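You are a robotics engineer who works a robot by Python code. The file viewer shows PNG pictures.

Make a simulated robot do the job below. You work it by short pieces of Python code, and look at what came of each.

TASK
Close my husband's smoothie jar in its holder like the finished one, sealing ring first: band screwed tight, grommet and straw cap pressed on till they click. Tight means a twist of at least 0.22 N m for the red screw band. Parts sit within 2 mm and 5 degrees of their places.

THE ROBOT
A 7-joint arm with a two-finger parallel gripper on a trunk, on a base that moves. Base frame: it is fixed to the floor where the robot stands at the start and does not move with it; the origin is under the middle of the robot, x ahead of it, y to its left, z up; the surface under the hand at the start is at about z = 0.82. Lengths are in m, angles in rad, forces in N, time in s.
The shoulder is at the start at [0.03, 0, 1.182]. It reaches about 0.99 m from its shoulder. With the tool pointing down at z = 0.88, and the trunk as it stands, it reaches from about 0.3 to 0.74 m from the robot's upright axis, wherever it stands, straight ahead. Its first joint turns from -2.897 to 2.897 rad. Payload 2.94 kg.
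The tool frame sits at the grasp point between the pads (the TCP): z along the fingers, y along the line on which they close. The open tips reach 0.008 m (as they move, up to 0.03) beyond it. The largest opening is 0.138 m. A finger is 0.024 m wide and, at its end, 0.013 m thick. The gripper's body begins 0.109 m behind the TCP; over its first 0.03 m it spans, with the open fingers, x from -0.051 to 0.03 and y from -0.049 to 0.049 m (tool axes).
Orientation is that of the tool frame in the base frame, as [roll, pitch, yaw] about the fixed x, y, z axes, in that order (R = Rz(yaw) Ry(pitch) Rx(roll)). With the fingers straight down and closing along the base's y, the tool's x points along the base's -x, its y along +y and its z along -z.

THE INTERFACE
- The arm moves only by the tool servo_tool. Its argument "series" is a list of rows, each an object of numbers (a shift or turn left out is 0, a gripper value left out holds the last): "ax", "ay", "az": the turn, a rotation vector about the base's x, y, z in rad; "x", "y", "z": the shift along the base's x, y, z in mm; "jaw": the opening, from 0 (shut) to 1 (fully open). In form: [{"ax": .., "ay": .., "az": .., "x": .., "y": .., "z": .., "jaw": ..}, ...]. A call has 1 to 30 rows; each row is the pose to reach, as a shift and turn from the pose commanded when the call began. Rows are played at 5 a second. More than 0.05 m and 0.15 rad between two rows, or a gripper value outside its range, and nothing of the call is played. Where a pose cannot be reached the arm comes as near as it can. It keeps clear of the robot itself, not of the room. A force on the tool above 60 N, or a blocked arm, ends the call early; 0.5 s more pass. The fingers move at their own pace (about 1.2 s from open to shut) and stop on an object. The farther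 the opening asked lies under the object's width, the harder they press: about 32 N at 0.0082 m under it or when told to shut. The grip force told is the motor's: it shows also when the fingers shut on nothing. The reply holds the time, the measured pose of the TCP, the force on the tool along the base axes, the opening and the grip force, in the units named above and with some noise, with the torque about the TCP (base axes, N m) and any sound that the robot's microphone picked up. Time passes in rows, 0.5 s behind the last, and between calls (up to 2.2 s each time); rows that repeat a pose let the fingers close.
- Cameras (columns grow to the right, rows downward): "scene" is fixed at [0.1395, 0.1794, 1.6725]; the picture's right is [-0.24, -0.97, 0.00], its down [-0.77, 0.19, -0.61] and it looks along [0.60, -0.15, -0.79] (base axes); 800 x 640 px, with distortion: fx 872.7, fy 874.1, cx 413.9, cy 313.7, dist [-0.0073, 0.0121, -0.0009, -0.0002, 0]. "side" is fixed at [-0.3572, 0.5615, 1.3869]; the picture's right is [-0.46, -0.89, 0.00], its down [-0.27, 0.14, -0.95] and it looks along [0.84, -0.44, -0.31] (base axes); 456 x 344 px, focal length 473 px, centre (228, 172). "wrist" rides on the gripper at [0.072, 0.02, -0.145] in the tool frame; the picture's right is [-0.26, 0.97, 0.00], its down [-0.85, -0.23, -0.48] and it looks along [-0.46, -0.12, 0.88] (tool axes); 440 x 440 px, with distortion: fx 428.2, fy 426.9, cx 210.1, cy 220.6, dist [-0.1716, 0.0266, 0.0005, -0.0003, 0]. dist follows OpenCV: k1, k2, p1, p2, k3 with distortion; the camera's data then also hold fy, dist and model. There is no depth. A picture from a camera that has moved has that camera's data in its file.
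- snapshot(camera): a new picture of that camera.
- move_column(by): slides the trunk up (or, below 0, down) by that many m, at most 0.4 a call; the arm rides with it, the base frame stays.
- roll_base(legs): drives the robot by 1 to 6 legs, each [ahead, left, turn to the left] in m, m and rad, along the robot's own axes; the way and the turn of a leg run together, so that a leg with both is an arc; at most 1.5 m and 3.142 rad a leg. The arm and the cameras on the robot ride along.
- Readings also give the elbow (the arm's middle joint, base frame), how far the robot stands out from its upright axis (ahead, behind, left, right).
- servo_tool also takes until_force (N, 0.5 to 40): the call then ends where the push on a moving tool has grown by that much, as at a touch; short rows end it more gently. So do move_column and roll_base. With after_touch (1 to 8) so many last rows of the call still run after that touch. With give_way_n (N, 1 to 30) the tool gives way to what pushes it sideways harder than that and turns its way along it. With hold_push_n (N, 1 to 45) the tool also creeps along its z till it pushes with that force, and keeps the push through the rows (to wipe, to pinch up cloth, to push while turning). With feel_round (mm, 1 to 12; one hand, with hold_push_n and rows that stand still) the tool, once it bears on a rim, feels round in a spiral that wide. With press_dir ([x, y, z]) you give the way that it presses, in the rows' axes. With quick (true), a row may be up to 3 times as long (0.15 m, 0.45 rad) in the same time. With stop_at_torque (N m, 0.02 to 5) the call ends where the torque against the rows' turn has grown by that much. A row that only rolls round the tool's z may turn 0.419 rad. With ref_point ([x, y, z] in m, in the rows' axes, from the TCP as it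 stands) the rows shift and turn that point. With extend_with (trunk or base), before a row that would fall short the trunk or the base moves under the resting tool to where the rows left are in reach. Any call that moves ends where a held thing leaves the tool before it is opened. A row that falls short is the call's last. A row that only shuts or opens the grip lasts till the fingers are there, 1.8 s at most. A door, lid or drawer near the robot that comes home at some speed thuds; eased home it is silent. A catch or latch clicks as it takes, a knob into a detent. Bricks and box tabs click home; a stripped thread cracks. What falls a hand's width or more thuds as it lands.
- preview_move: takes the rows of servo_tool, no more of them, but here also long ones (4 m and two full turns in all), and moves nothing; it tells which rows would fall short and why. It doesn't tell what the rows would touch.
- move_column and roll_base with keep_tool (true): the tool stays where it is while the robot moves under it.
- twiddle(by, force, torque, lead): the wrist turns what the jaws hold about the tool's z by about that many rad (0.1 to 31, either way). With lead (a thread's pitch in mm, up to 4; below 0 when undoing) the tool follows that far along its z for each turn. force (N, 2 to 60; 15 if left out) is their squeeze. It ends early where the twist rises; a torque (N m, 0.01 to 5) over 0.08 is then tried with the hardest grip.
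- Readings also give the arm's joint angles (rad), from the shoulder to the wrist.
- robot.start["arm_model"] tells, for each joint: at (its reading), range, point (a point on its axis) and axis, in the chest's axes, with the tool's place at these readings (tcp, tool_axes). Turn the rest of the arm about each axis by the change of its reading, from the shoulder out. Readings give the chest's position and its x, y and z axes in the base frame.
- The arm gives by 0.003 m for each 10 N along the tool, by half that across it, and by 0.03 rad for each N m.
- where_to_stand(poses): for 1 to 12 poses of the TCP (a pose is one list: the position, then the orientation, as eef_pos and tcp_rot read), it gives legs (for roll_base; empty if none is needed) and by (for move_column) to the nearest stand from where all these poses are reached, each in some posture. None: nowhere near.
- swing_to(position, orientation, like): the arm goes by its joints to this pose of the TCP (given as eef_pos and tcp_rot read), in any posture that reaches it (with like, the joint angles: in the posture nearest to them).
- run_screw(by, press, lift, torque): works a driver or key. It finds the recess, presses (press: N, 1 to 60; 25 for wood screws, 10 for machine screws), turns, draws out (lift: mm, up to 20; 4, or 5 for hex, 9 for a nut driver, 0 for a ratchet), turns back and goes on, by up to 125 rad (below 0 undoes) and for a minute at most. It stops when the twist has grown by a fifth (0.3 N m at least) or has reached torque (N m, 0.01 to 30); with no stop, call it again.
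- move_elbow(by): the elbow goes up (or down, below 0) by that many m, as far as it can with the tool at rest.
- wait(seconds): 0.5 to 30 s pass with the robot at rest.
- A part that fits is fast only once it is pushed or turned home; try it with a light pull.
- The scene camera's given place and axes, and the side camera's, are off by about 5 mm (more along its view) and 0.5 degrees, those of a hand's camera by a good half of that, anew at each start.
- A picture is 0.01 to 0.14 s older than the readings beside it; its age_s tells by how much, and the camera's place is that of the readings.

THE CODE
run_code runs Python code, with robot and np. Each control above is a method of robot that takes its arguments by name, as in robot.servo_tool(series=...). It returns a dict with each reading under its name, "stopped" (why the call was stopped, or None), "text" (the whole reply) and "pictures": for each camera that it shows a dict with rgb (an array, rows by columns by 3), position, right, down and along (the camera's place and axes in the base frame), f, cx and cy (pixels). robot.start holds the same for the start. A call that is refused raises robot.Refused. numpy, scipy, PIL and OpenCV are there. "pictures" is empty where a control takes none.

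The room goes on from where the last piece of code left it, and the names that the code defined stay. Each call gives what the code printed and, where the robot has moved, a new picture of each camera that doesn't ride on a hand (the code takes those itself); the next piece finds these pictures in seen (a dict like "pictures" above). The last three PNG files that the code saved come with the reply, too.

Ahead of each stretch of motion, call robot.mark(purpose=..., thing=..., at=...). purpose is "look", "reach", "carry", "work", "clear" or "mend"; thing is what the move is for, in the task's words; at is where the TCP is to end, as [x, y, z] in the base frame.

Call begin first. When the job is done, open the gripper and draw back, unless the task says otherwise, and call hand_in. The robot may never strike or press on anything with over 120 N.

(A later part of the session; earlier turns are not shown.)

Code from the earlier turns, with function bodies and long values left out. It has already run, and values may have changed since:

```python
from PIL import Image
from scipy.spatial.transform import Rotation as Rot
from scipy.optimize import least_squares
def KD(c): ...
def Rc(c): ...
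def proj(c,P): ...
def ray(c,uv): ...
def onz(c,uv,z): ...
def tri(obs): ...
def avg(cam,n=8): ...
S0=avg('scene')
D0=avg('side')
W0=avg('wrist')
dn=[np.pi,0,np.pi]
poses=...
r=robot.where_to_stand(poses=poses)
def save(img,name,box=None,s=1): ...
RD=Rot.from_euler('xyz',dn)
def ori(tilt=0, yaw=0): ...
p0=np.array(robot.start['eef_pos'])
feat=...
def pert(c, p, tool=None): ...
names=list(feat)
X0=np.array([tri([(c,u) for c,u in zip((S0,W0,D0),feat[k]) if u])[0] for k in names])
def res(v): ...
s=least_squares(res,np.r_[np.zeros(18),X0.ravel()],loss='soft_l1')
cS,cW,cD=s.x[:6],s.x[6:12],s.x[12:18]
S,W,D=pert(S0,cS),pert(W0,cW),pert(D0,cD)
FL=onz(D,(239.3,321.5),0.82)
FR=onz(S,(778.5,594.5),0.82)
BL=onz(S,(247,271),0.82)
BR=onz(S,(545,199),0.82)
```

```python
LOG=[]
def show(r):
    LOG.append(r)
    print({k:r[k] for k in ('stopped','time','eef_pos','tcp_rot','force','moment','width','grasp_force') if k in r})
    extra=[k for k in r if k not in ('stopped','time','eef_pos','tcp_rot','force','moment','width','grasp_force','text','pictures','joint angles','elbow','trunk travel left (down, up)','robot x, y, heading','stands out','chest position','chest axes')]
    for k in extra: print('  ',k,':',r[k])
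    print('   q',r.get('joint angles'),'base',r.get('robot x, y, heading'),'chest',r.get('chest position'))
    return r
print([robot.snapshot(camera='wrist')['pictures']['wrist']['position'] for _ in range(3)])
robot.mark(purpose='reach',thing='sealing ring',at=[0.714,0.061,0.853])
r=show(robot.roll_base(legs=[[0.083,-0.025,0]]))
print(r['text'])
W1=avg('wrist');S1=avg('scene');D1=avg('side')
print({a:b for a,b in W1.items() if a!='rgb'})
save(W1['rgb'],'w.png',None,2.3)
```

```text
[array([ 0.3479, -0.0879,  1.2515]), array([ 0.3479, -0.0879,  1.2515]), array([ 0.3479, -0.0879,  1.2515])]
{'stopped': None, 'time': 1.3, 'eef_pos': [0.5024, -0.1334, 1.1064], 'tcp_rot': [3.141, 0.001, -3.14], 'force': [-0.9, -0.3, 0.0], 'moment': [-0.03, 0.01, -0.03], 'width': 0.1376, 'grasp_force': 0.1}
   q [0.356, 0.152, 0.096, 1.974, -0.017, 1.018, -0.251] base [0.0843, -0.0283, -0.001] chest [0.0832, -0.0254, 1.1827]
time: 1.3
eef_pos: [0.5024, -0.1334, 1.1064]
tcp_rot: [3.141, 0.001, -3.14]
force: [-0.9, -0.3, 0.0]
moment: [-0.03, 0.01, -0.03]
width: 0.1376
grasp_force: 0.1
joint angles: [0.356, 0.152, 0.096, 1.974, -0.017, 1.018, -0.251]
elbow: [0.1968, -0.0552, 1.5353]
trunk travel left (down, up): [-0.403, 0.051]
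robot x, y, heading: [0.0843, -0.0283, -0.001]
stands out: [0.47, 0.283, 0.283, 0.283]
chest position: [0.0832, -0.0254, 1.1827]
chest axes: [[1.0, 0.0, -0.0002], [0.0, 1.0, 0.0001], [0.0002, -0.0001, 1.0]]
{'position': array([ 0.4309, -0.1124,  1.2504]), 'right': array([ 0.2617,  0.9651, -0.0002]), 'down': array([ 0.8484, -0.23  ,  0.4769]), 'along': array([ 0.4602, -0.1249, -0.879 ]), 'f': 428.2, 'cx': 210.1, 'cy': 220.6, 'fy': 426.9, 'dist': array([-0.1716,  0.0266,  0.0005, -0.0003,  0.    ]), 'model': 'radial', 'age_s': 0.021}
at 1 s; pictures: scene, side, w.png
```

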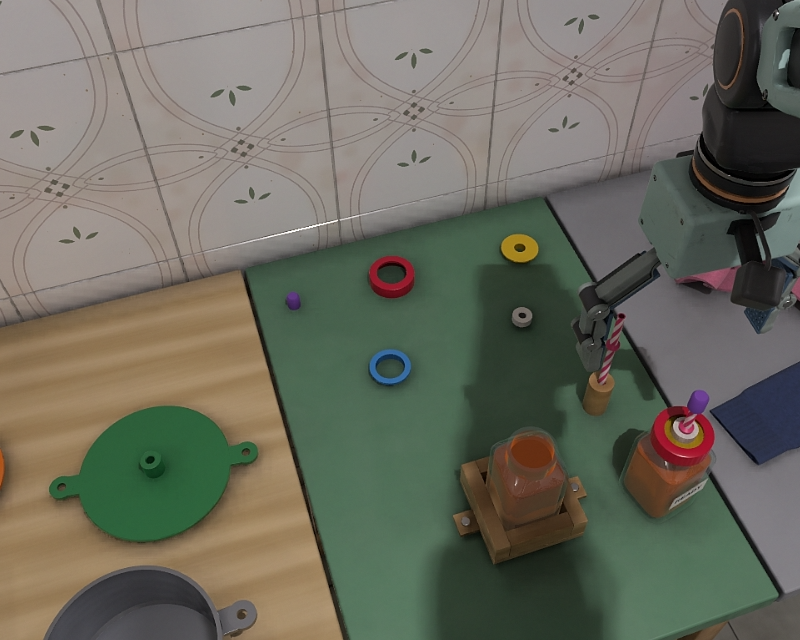

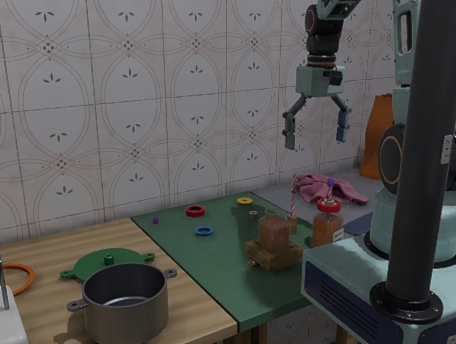

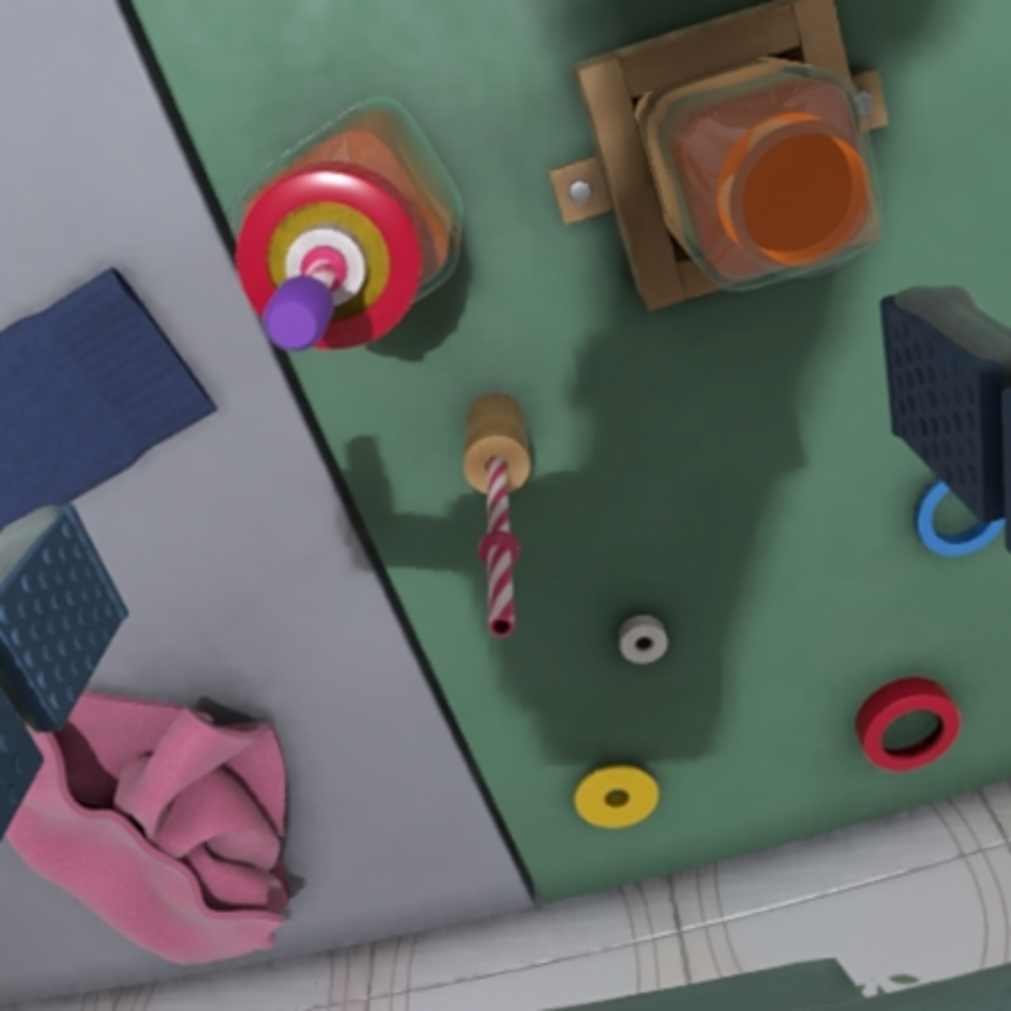

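```python
AM=robot.start['arm_model']
def FK(q):
    T=np.eye(4)
    for a,p,ax,qq in zip(AM['at'],AM['point'],AM['axis'],q):
        ax=np.array(ax)/np.linalg.norm(ax); R=Rot.from_rotvec(ax*(qq-a)).as_matrix()
        M=np.eye(4);M[:3,:3]=R;M[:3,3]=np.array(p)-R@p; T=T@M
    return T[:3,:3]@AM['tcp']+T[:3,3], Rot.from_matrix(T[:3,:3]@np.array(AM['tool_axes']).T)
for rr in (robot.start,r):
    p,R=FK(rr['joint angles']); print(p+rr['chest position'],R.as_euler('xyz'),rr['eef_pos'])
CMD={'p':np.array([0.5023,-0.1320,1.1061]),'R':RD,'jaw':1.0}
from scipy.spatial.transform import Slerp
from scipy.interpolate import interp1d
def row(p,R,jaw=None):
    d=(np.array(p)-CMD['p'])*1000; a=(R*CMD['R'].inv()).as_rotvec()
    o=dict(x=float(d[0]),y=float(d[1]),z=float(d[2]),ax=float(a[0]),ay=float(a[1]),az=float(a[2]))
    if jaw is not None: o['jaw']=float(np.clip(jaw,0,1))
    return o
def path(wps,R=None,jaw=None,v=0.04,w=0.12,blend=0.03,rspan=(0,1),jspan=(0,0.7),hold=0):
    P=[CMD['p']]+[np.array(x,float) for x in wps]
    pts=[P[0]]
    for i in range(1,len(P)-1):
        a,b,c=P[i-1],P[i],P[i+1]
        la,lc=np.linalg.norm(a-b),np.linalg.norm(c-b)
        A=b+(a-b)/la*min(blend,la/2);C=b+(c-b)/lc*min(blend,lc/2)
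        pts+=[(1-t)**2*A+2*t*(1-t)*b+t*t*C for t in np.linspace(0,1,12)]
    pts=np.array(pts+[P[-1]]); s=np.r_[0,np.cumsum(np.linalg.norm(np.diff(pts,axis=0),axis=1)+1e-9)]
    R=CMD['R'] if R is None else R
    ang=(R*CMD['R'].inv()).magnitude()
    n=int(max(2,np.ceil(max(s[-1]/v,ang/w/(rspan[1]-rspan[0]))*1.3+1)))
    assert n+hold<=30,n
    tt=(np.arange(n)+.5)/n; vel=np.minimum(1,np.minimum(tt,1-tt)/0.25); u=np.cumsum(vel)/vel.sum(); u[-1]=1
    f=interp1d(s/s[-1],pts,axis=0); sl=Slerp([0,1],Rot.concatenate([CMD['R'],R]))
    sp=lambda x,a:float(np.clip((x-a[0])/(a[1]-a[0]),0,1))
    rows=[row(f(x),sl(sp(x,rspan)),None if jaw is None else CMD['jaw']+(jaw-CMD['jaw'])*sp(x,jspan)) for x in np.clip(u,0,1)]
    return rows+[rows[-1]]*hold
def fkp(r):
    p,R=FK(r['joint angles']); return p+r['chest position'],R
def run(rows,**kw):
    r=robot.servo_tool(series=rows,**kw); l=rows[-1]
    for x in rows:
        if 'jaw' in x: CMD['jaw']=x['jaw']
    CMD['p']=CMD['p']+np.array([l.get(k,0) for k in 'xyz'])/1000
    CMD['R']=Rot.from_rotvec([l.get(k,0) for k in('ax','ay','az')])*CMD['R']
    show(r); p,R=fkp(r)
    print('   cmd',CMD['p'],'fk',p,'rot err',(Rot.from_euler('xyz',r['tcp_rot'])*CMD['R'].inv()).as_rotvec())
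    return r
J=lambda w:w/0.138
for nm,p,yaw in(('ring',[0.714,0.061,0.853],0),('lid',[0.854,-0.147,0.826],-9),('band',[0.849,0.027,0.826],4),('cap',[0.841,0.155,0.826],13),('grom',[0.7425,-0.111,0.826],0)):
    for t in (0,8,10,12,14,16):
        R=ori(t,yaw); tcp=np.array(p)-R.apply([0,0,0.028]) if nm!='ring' else p
        tx=robot.preview_move(series=[row(tcp,R)])['text']
        print(nm,t,tx[:90])
        if tx.startswith('every'): break
```

```text
[ 0.4192 -0.1063  1.1059] [-3.1415  0.0004  3.1404] [0.4196, -0.1056, 1.1053]
[ 0.502  -0.1323  1.1062] [ 3.1412 -0.0016  3.1404] [0.5024, -0.1334, 1.1064]
ring 0 every row is in reach
lid 0 would fall short: row 1 (row 1: the arm is stretched; short by 0.047 m and 0.017 rad; no c
lid 8 every row is in reach
band 0 would fall short: row 1 (row 1: the arm is stretched; short by 0.033 m and 0.0 rad; no cle
band 8 every row is in reach
cap 0 would fall short: row 1 (row 1: the arm is stretched; short by 0.048 m and 0.017 rad; no c
cap 8 every row is in reach
grom 0 every row is in reach
at 1 s; pictures: scene, side
```

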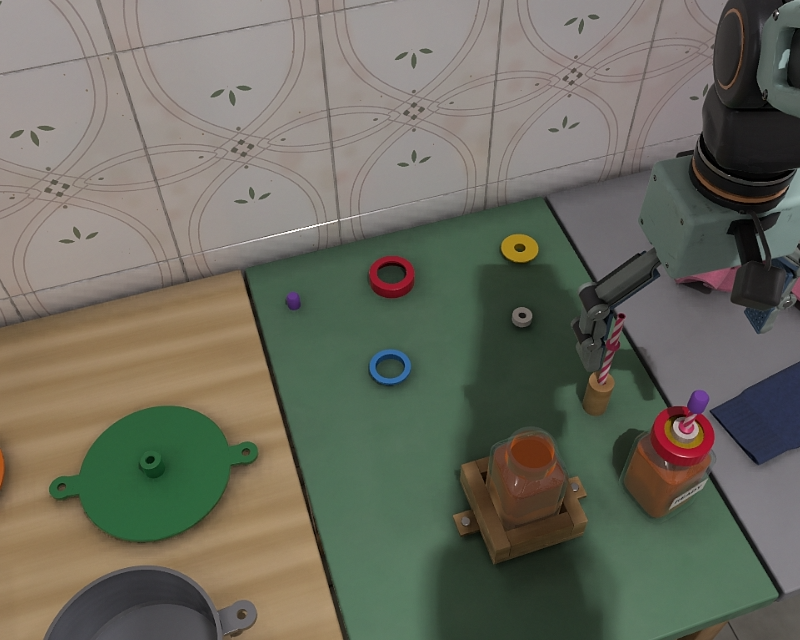

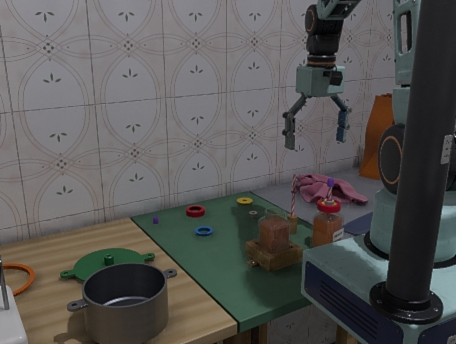

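```python
VIEWS={}
def look(name,r=None):
    v=dict(W=avg('wrist',6),S=avg('scene',6),D=avg('side',6),cmd=(CMD['p'].copy(),CMD['R']),r=r if r is not None else LOG[-1])
    VIEWS[name]=v; return v
VIEWS['v0']=dict(W=W0,S=S0,D=D0,cmd=(np.array([0.4191,-0.1057,1.106]),RD),r=robot.start)
VIEWS['v1']=dict(W=W1,S=S1,D=D1,cmd=(CMD['p'].copy(),RD),r=LOG[-1])
robot.mark(purpose='reach',thing='sealing ring',at=[0.714,0.061,0.853])
r=run(path([[0.705,0.055,1.0],[0.714,0.061,0.885]],jaw=J(0.064),blend=0.08))
v=look('ring_pre')
save(v['W']['rgb'],'w.png',None,2.5)
save(v['D']['rgb']*1.4,'a.png',(160,170,250,250),10)
save(v['S']['rgb']*1.2,'b.png',(320,280,470,410),7)
```

```text
{'stopped': None, 'time': 4.5, 'eef_pos': [0.7136, 0.0613, 0.8848], 'tcp_rot': [-3.139, -0.006, 3.137], 'force': [0.1, 0.4, 1.0], 'moment': [-0.04, -0.03, -0.01], 'width': 0.0643, 'grasp_force': 0.1}
   joints allow a turn about the tool's z of : [3.316, -3.665]
   q [-0.07, 0.983, 0.126, 1.286, -0.138, 0.885, 0.23] base [0.0847, -0.0284, -0.001] chest [0.0834, -0.0254, 1.1827]
   cmd [0.714 0.061 0.885] fk [0.7148 0.0615 0.8855] rot err [-0.0026  0.006  -0.0046]
at 5 s; pictures: scene, side, w.png, a.png, b.png
```

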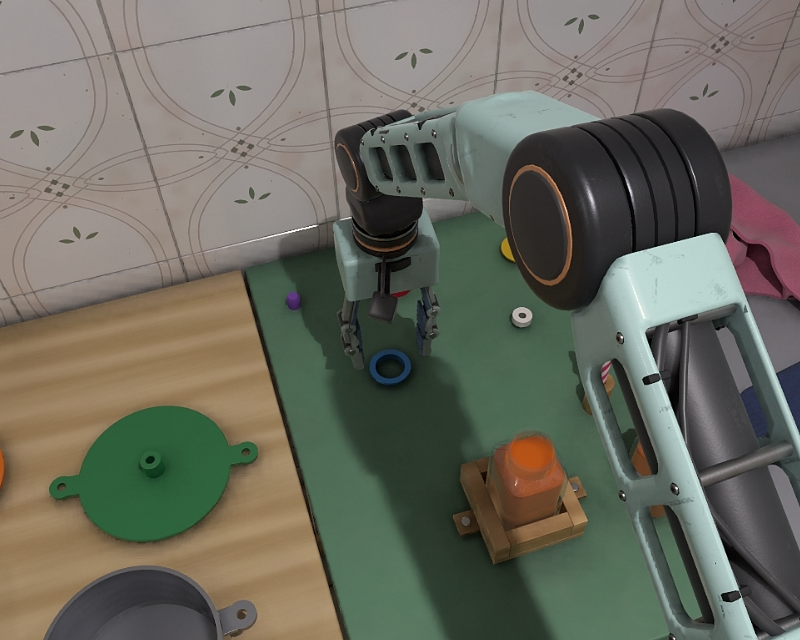

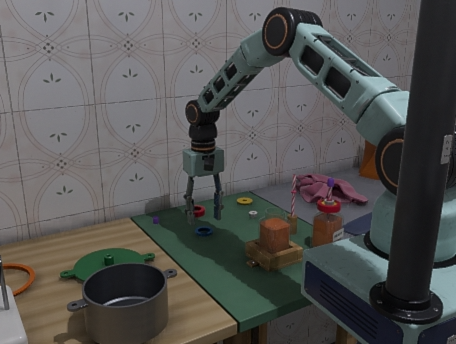

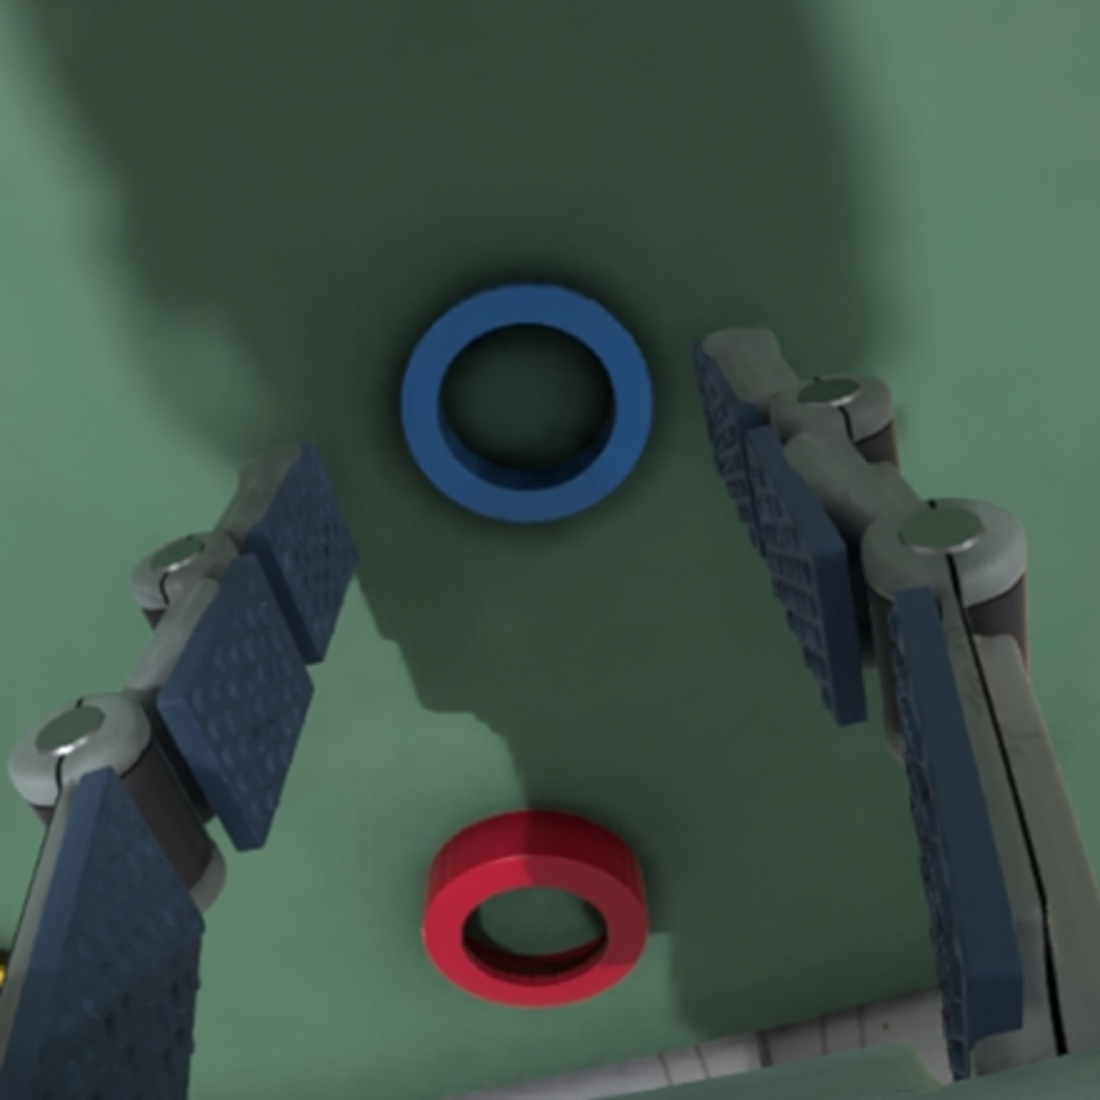

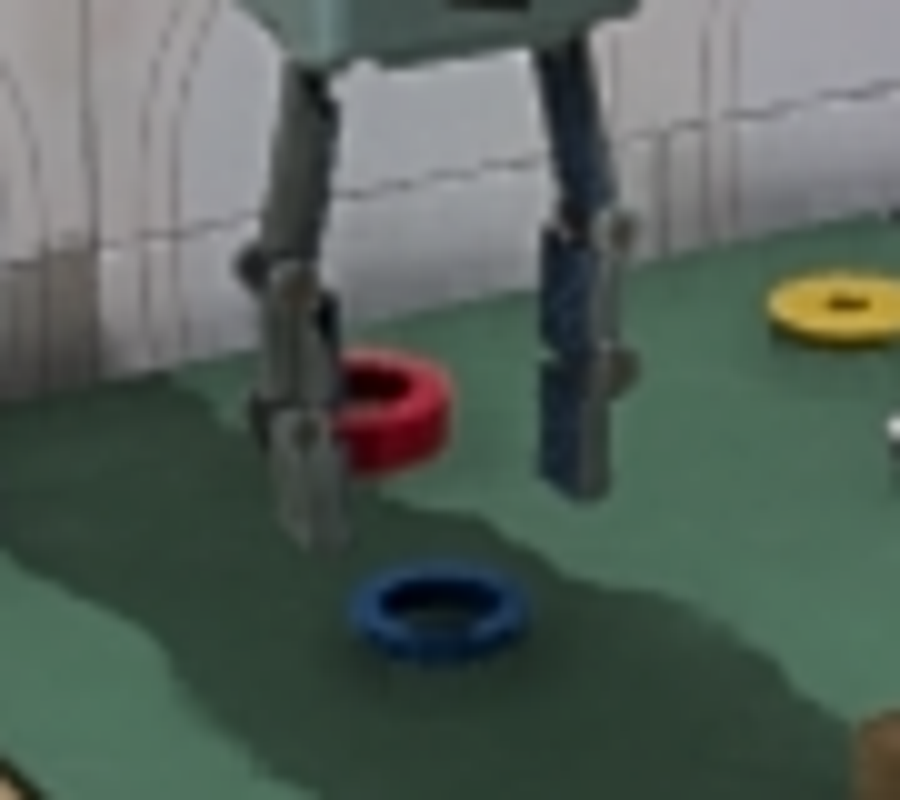

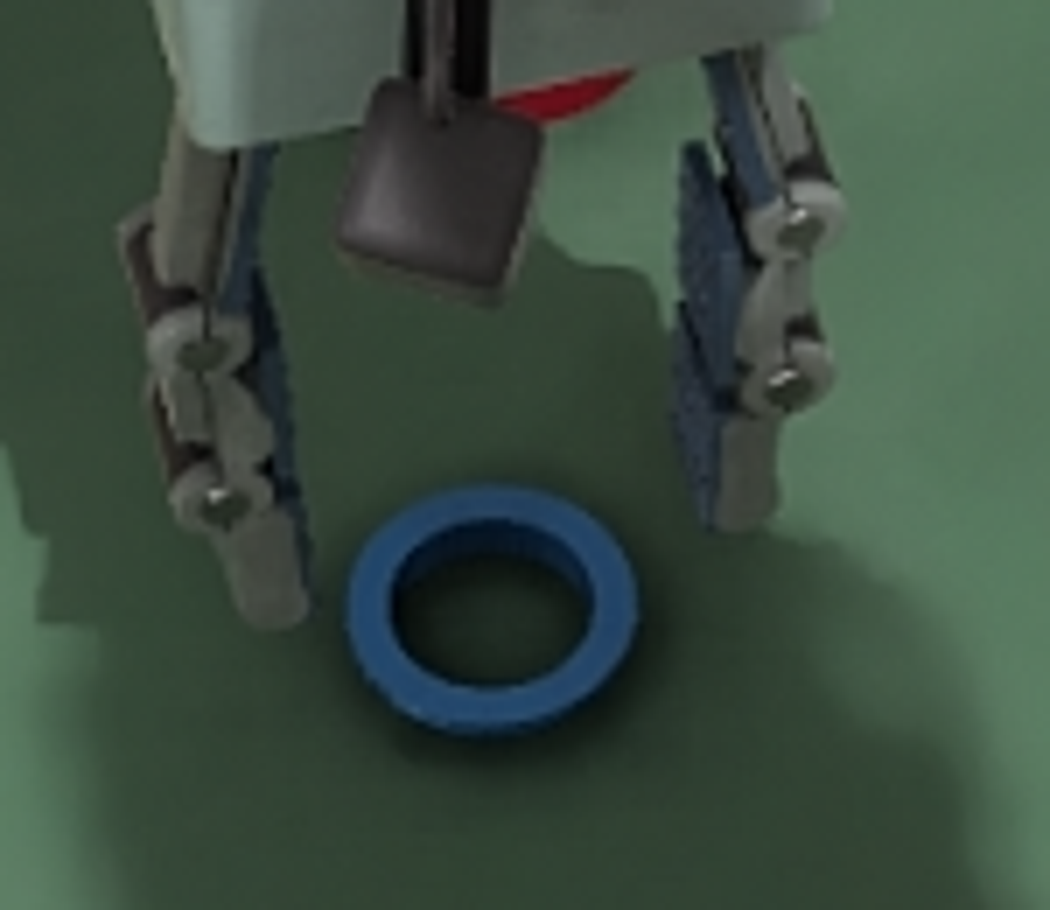

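```python
from scipy.ndimage import map_coordinates, gaussian_filter
for k,v in VIEWS.items():
    p,R=fkp(v['r']); R2=Rot.from_euler('xyz',v['r']['tcp_rot'])
    print(k,R2.inv().apply(v['W']['position']-v['r']['eef_pos']),R.inv().apply(v['W']['position']-p),(R2*R.inv()).as_rotvec(),(R2.inv()*Rot.from_matrix(Rc(v['W']).T)).as_rotvec())
def circ(c,r,n=72,R=None,ang=None):
    a=np.linspace(0,2*np.pi,n,endpoint=False) if ang is None else ang
    L=np.c_[np.cos(a),np.sin(a),0*a]*r
    return np.array(c)+(L if R is None else R.apply(L))
def edges(cam,c,r,w=2.5,n=72,R=None,arc=None,thr=6):
    a=np.linspace(0,2*np.pi,n,endpoint=False)
    if arc is not None:
        # arc in degrees, 0 = far side as seen from camera
        d=np.array(c)-cam['position']; d=d if R is None else R.inv().apply(d)
        rel=np.degrees((a-np.arctan2(d[1],d[0])+np.pi)%(2*np.pi)-np.pi)
        arcs=arc if isinstance(arc,list) else [arc]
        a=a[np.any([((rel-lo)%360)<=(hi-lo) for lo,hi in arcs],0)]
    u=proj(cam,circ(c,r,R=R,ang=a)); t=proj(cam,circ(c,r,R=R,ang=a+1e-3))-u; t/=np.linalg.norm(t,axis=1)[:,None]; nn=np.c_[t[:,1],-t[:,0]]
    ss=np.arange(-w-.5,w+.51,0.1); out=[]; img=cam['rgb'].astype(float); H,Wd=img.shape[:2]
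    if 'sp' not in cam:
        from scipy.ndimage import spline_filter
        cam['sp']=[spline_filter(gaussian_filter(img[...,k],0.5)) for k in range(3)]
    for p,nv,tv in zip(u,nn,t):
        if not(4<p[0]<Wd-5 and 4<p[1]<H-5): continue
        pr=0
        for o in(-.7,0,.7):
            q=p+o*tv+ss[:,None]*nv
            pr=pr+np.array([map_coordinates(cam['sp'][k],[q[:,1],q[:,0]],order=3,prefilter=False) for k in range(3)])/3
        g=np.linalg.norm(pr[:,10:]-pr[:,:-10],axis=0); i=g.argmax()
        if 0<i<len(g)-1 and g[i]>thr: out.append(p+ss[i+5]*nv)
    return np.array(out).reshape(-1,2)
def cres(cam,uv,c,r,R=None):
    # pixel distance of edge points from the circle
    d=ray(cam,uv); o=cam['position']-np.array(c)
    if R is not None: d=R.inv().apply(d); o=R.inv().apply(o)
    P=o+d*(-o[2]/d[:,2])[:,None]; a=np.arctan2(P[:,1],P[:,0])
    u=proj(cam,circ(c,r,R=R,ang=a)); t=proj(cam,circ(c,r,R=R,ang=a+1e-3))-u; t/=np.linalg.norm(t,axis=1)[:,None]
    return (uv-u)[:,0]*t[:,1]-(uv-u)[:,1]*t[:,0]
def fitc(cam,c,rs,ws=(6,4,2.5,2),arcs=None,freer=True):
    c=np.array(c,float); rs=list(rs)
    for w in ws:
        E=[edges(cam,c,r,w,arc=None if arcs is None else arcs[i]) for i,r in enumerate(rs)]
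        f=lambda x:np.concatenate([cres(cam,e,[x[0],x[1],c[2]],x[2+i] if freer else rs[i]) for i,e in enumerate(E) if len(e)]+[(x[2:]-rs)*10])
        s=least_squares(f,np.r_[c[:2],rs],loss='soft_l1',f_scale=.3,x_scale=1e-3); c[:2]=s.x[:2]; rs=list(s.x[2:])
    return c,np.array(rs),np.median(abs(s.fun)),E
from PIL import ImageDraw
def overlay(cam,circles,box,s,name=None,pts=None,gain=1.0):
    im=Image.fromarray(np.clip(cam['rgb']*gain,0,255).astype(np.uint8)).crop(box); im=im.resize((int(im.width*s),int(im.height*s)),Image.BICUBIC); dr=ImageDraw.Draw(im)
    T=lambda u:(u+.5-np.array(box[:2]))*s-.5
    for cc in circles:
        for q in T(proj(cam,circ(cc[0],cc[1],60,R=cc[2] if len(cc)>2 else None))): dr.ellipse([q[0]-1,q[1]-1,q[0]+1,q[1]+1],fill=(0,255,255))
    if pts is not None:
        for q in T(np.array(pts)): dr.ellipse([q[0]-1.5,q[1]-1.5,q[0]+1.5,q[1]+1.5],fill=(255,255,0))
    if name: im.save(name)
    return im
OBJ={'ring':([0.7141,0.0613,0.8329],[0.0245,0.017]),'lid':([0.8538,-0.1467,0.8346],[0.0245,0.007]),'band':([0.8488,0.0266,0.8404],[0.028,0.018]),'grom':([0.7425,-0.1114,0.8407],[0.012,0.004])}
for k,(c,rs) in OBJ.items():
    for nm,cam in (('S',pert(S0,cS)),('W0',pert(W0,cW)),('W1',pert(W1,cW)),('W2',pert(v['W'],cW))):
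        if nm=='W2' and k in('lid','grom'): continue
        o=fitc(cam,c,rs,ws=(6,4,2.5,2) if nm=='W2' else (2,2,1.5)); print(k,nm,o[:3])
save(v['W']['rgb']*1.6,'w.png',(90,100,330,250),5)
```

```text
v0 [ 0.0715  0.0179 -0.1463] [ 0.0713  0.0183 -0.1456] [ 0.0007 -0.0006  0.0028] [-0.3451 -0.4532  1.7968]
v1 [ 0.0713  0.0212 -0.1441] [ 0.0714  0.0199 -0.144 ] [ 0.0002 -0.0026  0.0028] [-0.3463 -0.4553  1.7943]
ring_pre [ 0.0731  0.0199 -0.1446] [ 0.0739  0.0199 -0.1441] [-0.0001  0.0023 -0.0028] [-0.3506 -0.455   1.7905]
ring S (array([0.7151, 0.061 , 0.8329]), array([0.0244, 0.0173]), np.float64(0.09693429745361803))
ring W0 (array([0.7151, 0.0613, 0.8329]), array([0.0246, 0.0172]), np.float64(0.09706771924692038))
ring W1 (array([0.7152, 0.0621, 0.8329]), array([0.0245, 0.0173]), np.float64(0.09488805113753337))
ring W2 (array([0.7125, 0.0625, 0.8329]), array([0.0244, 0.0173]), np.float64(0.09953996646001066))
lid S (array([ 0.8537, -0.1464,  0.8346]), array([0.0245, 0.0073]), np.float64(0.09861544089720813))
lid W0 (array([ 0.8543, -0.1469,  0.8346]), array([0.0247, 0.0069]), np.float64(0.09902133080212341))
lid W1 (array([ 0.8553, -0.1456,  0.8346]), array([0.0247, 0.007 ]), np.float64(0.09727289368975016))
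band S (array([0.8493, 0.0266, 0.8404]), array([0.0285, 0.0186]), np.float64(0.10879375459689672))
band W0 (array([0.8495, 0.0265, 0.8404]), array([0.0285, 0.0182]), np.float64(0.20102255278089623))
band W1 (array([0.8497, 0.0274, 0.8404]), array([0.0285, 0.0181]), np.float64(0.19892290796621775))
band W2 (array([0.8469, 0.0285, 0.8404]), array([0.0286, 0.0187]), np.float64(0.39885645605051534))
grom S (array([ 0.7426, -0.1114,  0.8407]), array([0.0121, 0.0043]), np.float64(0.2022126730496558))
grom W0 (array([ 0.7431, -0.1119,  0.8407]), array([0.0122, 0.0041]), np.float64(0.19436207376787845))
grom W1 (array([ 0.7438, -0.1108,  0.8407]), array([0.0122, 0.0041]), np.float64(0.1908648652819434))
at 5 s; pictures: w.png
```

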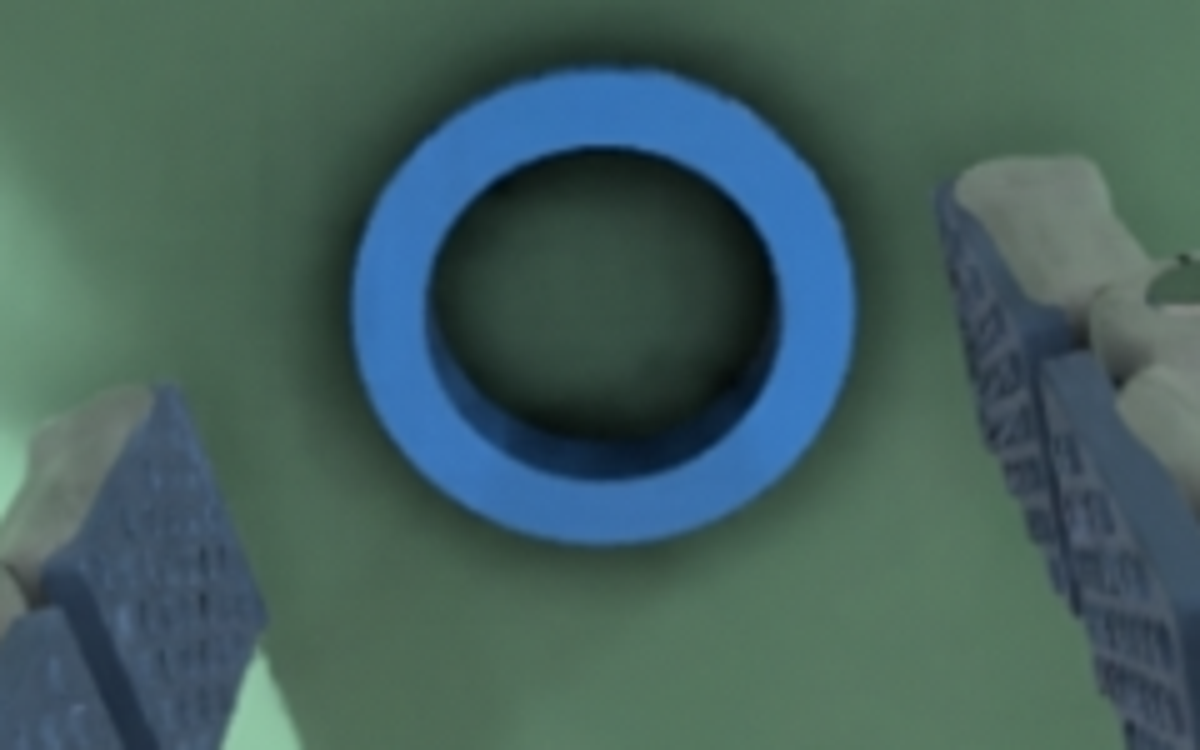

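```python
CHEST=np.array([0.0833,-0.0254,1.1827])
def toolpose(v):
    p,R=fkp(v['r']); R2=Rot.from_euler('xyz',v['r']['tcp_rot'])
    return (p+np.array(v['r']['eef_pos']))/2, Rot.from_rotvec((R2*R.inv()).as_rotvec()*0.25)*R
M0R=Rot.concatenate([toolpose(v)[1].inv()*Rot.from_matrix(Rc(v['W']).T) for v in VIEWS.values()]).mean()
M0p=np.array([0.072,0.02,-0.145])
def wcam(v,he,dv=np.zeros(6),pose=None):
    p,R=toolpose(v) if pose is None else pose
    p=p+dv[3:]; R=Rot.from_rotvec(dv[:3])*R
    d=dict(v['W']); Rm=(R*M0R*Rot.from_rotvec(he[:3])).as_matrix().T
    d['right'],d['down'],d['along']=Rm; d['position']=p+R.apply(M0p+he[3:]); d['tool']=(p,R); return d
def tcam(v,he): return wcam(v,he,pose=(np.zeros(3),Rot.identity()))
def onplane(c,uv,ax,val):
    d=ray(c,uv)[0]; return c['position']+d*(val-c['position'][ax])/d[ax]
v=VIEWS['ring_pre']; T=tcam(v,np.zeros(6))
for u,y in (((125.1,176.3),-.032),((143.1,222.5),-.032),((276.5,136.9),.032)): print(onplane(T,u,1,y))
# edge data set
for vv in VIEWS.values():
    for k in 'WSD': edges(vv[k],[0.7,0,0.83],0.01,n=4)
OBJ['fband']=([0.503,-0.187,0.937],[0.0285,0.0186])
print(tri([(S,(683.5,432.5)),(W,(146.5,219.5)),(pert(W1,cW),(142.5,113))]))
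OBJ['fband']=(list(tri([(S,(683.5,432.5)),(W,(146.5,219.5)),(pert(W1,cW),(142.5,113))])[0]),[0.0285,0.0186])
OBJ['ring']=(OBJ['ring'][0],[0.0245,0.0173]);OBJ['band']=(OBJ['band'][0],[0.0285,0.0186])
ED=[]
def addobs(view,cam,k,ws=(2,2,1.5),arcs=None):
    c,rs=OBJ[k]; o=fitc(cam,c,rs,ws=ws,arcs=arcs)
    for i,e in enumerate(o[3]):
        if len(e): ED.append((view,k,i,e))
    print(view,k,o[:3]); return o
for k in OBJ:
    addobs('S',pert(S0,cS),k); addobs('v0',pert(W0,cW),k); addobs('v1',pert(W1,cW),k)
for k in('ring','band'): addobs('ring_pre',pert(v['W'],cW),k,ws=(6,4,2.5,2))
PT=[(vw,k,u) for k in ('strawtop','strawbead','screwL','screwR') for vw,u in zip(('S','v0','D'),feat[k]) if u]+[('D',k,feat[k][2]) for k in('ring','lid','band','grom') if k in feat]+[('D','grom',feat['grommet'][2])]
PT+=[('v1','strawtop',(217.7,271.8)),('v1','strawbead',(216.7,238.7)),('v1','screwR',(251.8,82.7))]
for k,x in zip(names,s.x[18:].reshape(-1,3)):
    if k in ('strawtop','strawbead','screwL','screwR'): OBJ[k]=(list(x),[])
CAL=dict(S=cS,D=cD,he=np.zeros(6),dv={})
EXTRA=[]
def BA():
    vs=sorted({e[0] for e in ED+PT}-{'S','D'}); ks=list(OBJ)
    x0=np.concatenate([CAL['S'],CAL['D'],CAL['he']]+[CAL['dv'].get(n,np.zeros(6)) for n in vs]+[np.r_[OBJ[k][0],OBJ[k][1]] for k in ks])
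    TP={n:toolpose(VIEWS[n]) for n in vs}
    def unp(x):
        cams={'S':pert(S0,x[:6]),'D':pert(D0,x[6:12])}; i=18; dv={}
        for n in vs: dv[n]=x[i:i+6]; cams[n]=wcam(VIEWS[n],x[12:18],dv[n],TP[n]); i+=6
        ob={}
        for k in ks: m=len(OBJ[k][1]); ob[k]=(x[i:i+3],x[i+3:i+3+m]); i+=3+m
        return cams,dv,ob
    sg=np.array([.006]*3+[.004,.004,.007])
    def f(x):
        cams,dv,ob=unp(x); r=[]
        for vw,k,i,e in ED:
            d=cres(cams[vw],e,ob[k][0],ob[k][1][i]); r.append(d/np.sqrt(1+(d/0.5)**2)**.5/0.9)
        for vw,k,u in PT: r.append((proj(cams[vw],ob[k][0])[0]-u)/0.4)
        r+=[x[:6]/sg,x[6:12]/sg,x[12:18]/np.array([.0035]*3+[.003]*3)]+[dv[n]/np.array([.0013]*3+[.0005]*3) for n in vs]
        for g in EXTRA: r.append(g(x[12:18],cams,ob))
        return np.concatenate(r)
    s=least_squares(f,x0,x_scale=1e-3,max_nfev=12); cams,dv,ob=unp(s.x)
    CAL.update(S=s.x[:6],D=s.x[6:12],he=s.x[12:18],dv=dv,cams=cams); OBJ.update({k:(np.array(a),list(b)) for k,(a,b) in ob.items()})
    sd=np.sqrt(np.diag(np.linalg.pinv(s.jac.T@s.jac)))
    print('he',CAL['he'],'sd',sd[12:18]); print('S',CAL['S'],'D',CAL['D'])
    for n in vs: print(n,dv[n])
    for k in ks: print(k,ob[k][0],ob[k][1])
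import time; t0=time.time(); BA(); print(time.time()-t0)
T=tcam(v,CAL['he'])
for u,y in (((125.1,176.3),-.032),((143.1,222.5),-.032),((276.5,136.9),.032)): print(onplane(T,u,1,y))
c=CAL['cams']['ring_pre'];rc=OBJ['ring'][0];bc=OBJ['band'][0]
overlay(c,[(rc-[0,0,.010],.0173),(bc-[0,0,.017],.0285)],(140,100,280,420),4,'w.png',gain=1.6)
overlay(CAL['cams']['S'],[(rc-[0,0,.010],.0173),(rc-[0,0,.004],.0245)],(360,340,420,395),16,'a.png',gain=1.6)
overlay(CAL['cams']['D'],[(rc,.0245),(rc-[0,0,.004],.0245)],(188,220,220,242),30,'b.png',gain=1.6)
```

```text
[ 0.0156 -0.032   0.0195]
[-0.0072 -0.032   0.0195]
[0.0169 0.032  0.0162]
(array([ 0.4923, -0.1795,  0.9452]), [array([-0.4, -0.6]), array([ 0.2, -0.5]), array([-0.8, -0.2])])
S ring (array([0.7151, 0.061 , 0.8329]), array([0.0243, 0.0173]), np.float64(0.09544634899922386))
v0 ring (array([0.7151, 0.0613, 0.8329]), array([0.0246, 0.0172]), np.float64(0.09622444400673918))
v1 ring (array([0.7152, 0.0621, 0.8329]), array([0.0245, 0.0173]), np.float64(0.09139953693722563))
S lid (array([ 0.8537, -0.1464,  0.8346]), array([0.0245, 0.0073]), np.float64(0.09861544089720813))
v0 lid (array([ 0.8543, -0.1469,  0.8346]), array([0.0247, 0.0069]), np.float64(0.09902133080212341))
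v1 lid (array([ 0.8553, -0.1456,  0.8346]), array([0.0247, 0.007 ]), np.float64(0.09727289368975016))
S band (array([0.8493, 0.0266, 0.8404]), array([0.0285, 0.0186]), np.float64(0.10554438204643979))
v0 band (array([0.8495, 0.0265, 0.8404]), array([0.0285, 0.0182]), np.float64(0.20169444930597152))
v1 band (array([0.8497, 0.0274, 0.8404]), array([0.0285, 0.0181]), np.float64(0.20213380662295577))
S grom (array([ 0.7426, -0.1114,  0.8407]), array([0.0121, 0.0043]), np.float64(0.2022126730496558))
v0 grom (array([ 0.7431, -0.1119,  0.8407]), array([0.0122, 0.0041]), np.float64(0.19436207376787845))
v1 grom (array([ 0.7438, -0.1108,  0.8407]), array([0.0122, 0.0041]), np.float64(0.1908648652819434))
S fband (array([ 0.4932, -0.1806,  0.9452]), array([0.0287, 0.0189]), np.float64(0.15430097590203642))
v0 fband (array([ 0.4935, -0.1806,  0.9452]), array([0.0289, 0.0192]), np.float64(0.139131286668052))
v1 fband (array([ 0.4933, -0.1793,  0.9452]), array([0.0288, 0.0192]), np.float64(0.18711254321223558))
ring_pre ring (array([0.7125, 0.0625, 0.8329]), array([0.0244, 0.0173]), np.float64(0.09966653433976909))
ring_pre band (array([0.8469, 0.0285, 0.8404]), array([0.0286, 0.0187]), np.float64(0.4006856065304515))
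he [ 0.0011  0.0018 -0.0008  0.001   0.0007  0.0022] sd [0.0019 0.0016 0.0021 0.0025 0.0024 0.0025]
S [-0.0017 -0.0049 -0.0059 -0.0021 -0.0035 -0.0055] D [ 0.0045 -0.0063 -0.0014  0.0026 -0.0006  0.0028]
ring_pre [ 0.0002 -0.0001 -0.0003  0.0001  0.      0.0001]
v0 [-0.0001  0.0004  0.0003 -0.     -0.0007  0.0002]
v1 [ 0.0001 -0.0002  0.0002 -0.0001  0.0006 -0.0003]
ring [0.7121 0.0631 0.8336] [0.0244 0.0173]
lid [ 0.8519 -0.1447  0.8338] [0.0246 0.0071]
band [0.8471 0.0285 0.8399] [0.0285 0.0185]
grom [ 0.7406 -0.1096  0.8403] [0.0122 0.0041]
fband [ 0.4896 -0.1773  0.9484] [0.0285 0.0189]
strawtop [ 0.6068 -0.1531  0.9906] []
strawbead [ 0.6067 -0.1531  0.9423] []
screwL [0.5038 0.0323 0.8302] []
screwR [ 0.5114 -0.0915  0.8326] []
5.847048759460449
[ 0.0156 -0.032   0.0249]
[-0.0077 -0.032   0.0251]
[0.0225 0.032  0.0057]
at 5 s; pictures: w.png, a.png, b.png
```

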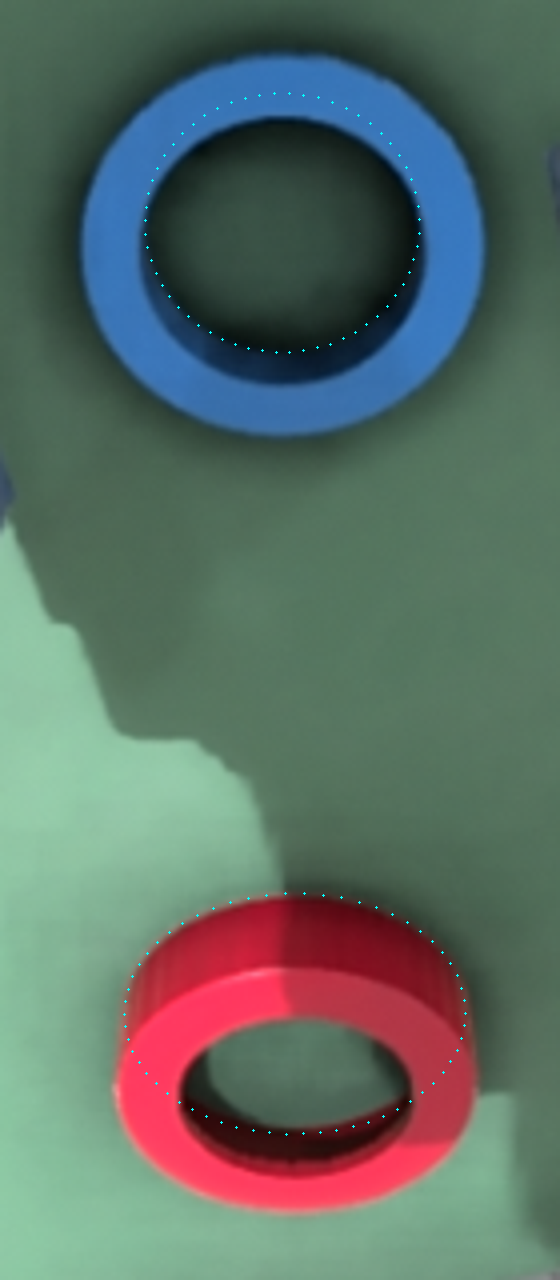

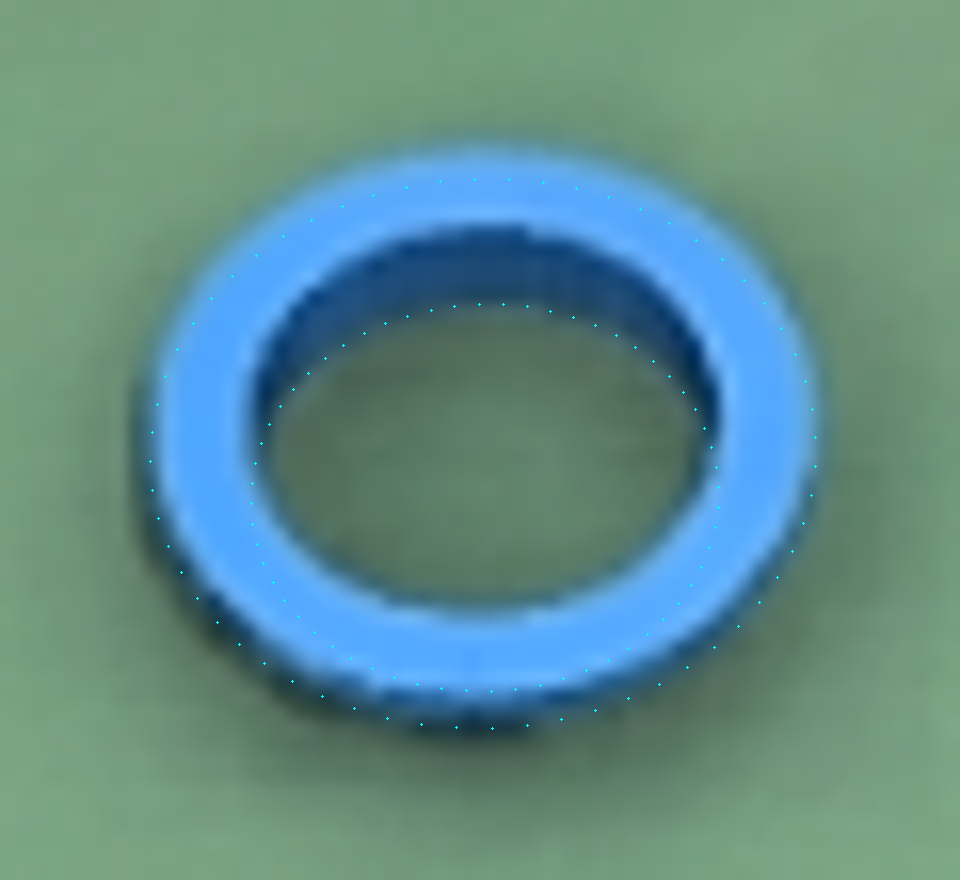

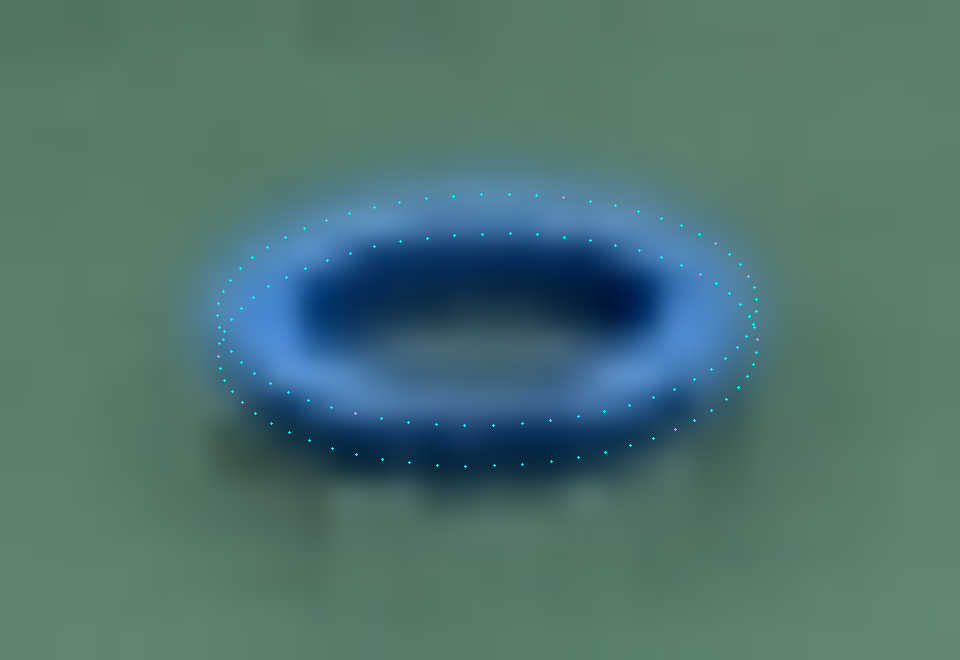

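```python
def grid(cam,box,s,gain=1.5,step=5):
    im=overlay(cam,[],box,s,gain=gain); dr=ImageDraw.Draw(im)
    for x in range(box[0],box[2]):
        for y in range(box[1],box[3]):
            if x%step==0 and y%step==0:
                X,Y=(x+.5-box[0])*s,(y+.5-box[1])*s; dr.ellipse([X-1,Y-1,X+1,Y+1],fill=(255,255,0))
                if x%(2*step)==0 and y-box[1]<step: dr.text((X,0),str(x),fill=(255,255,255))
                if y%(2*step)==0 and x-box[0]<step: dr.text((0,Y),str(y),fill=(255,255,255))
    return im
def cat(ims,name):
    o=Image.new('RGB',(sum(i.width+6 for i in ims),max(i.height for i in ims)));x=0
    for i in ims: o.paste(i,(x,0)); x+=i.width+6
    o.save(name)
cat([grid(v['W'],(95,165,155,275),9,2),grid(v['W'],(270,120,330,230),9,2)],'w.png')
cat([grid(W1,(0,210,65,325),9),grid(W1,(375,115,440,230),9)],'a.png')
```

```text
at 5 s; pictures: w.png, a.png
```

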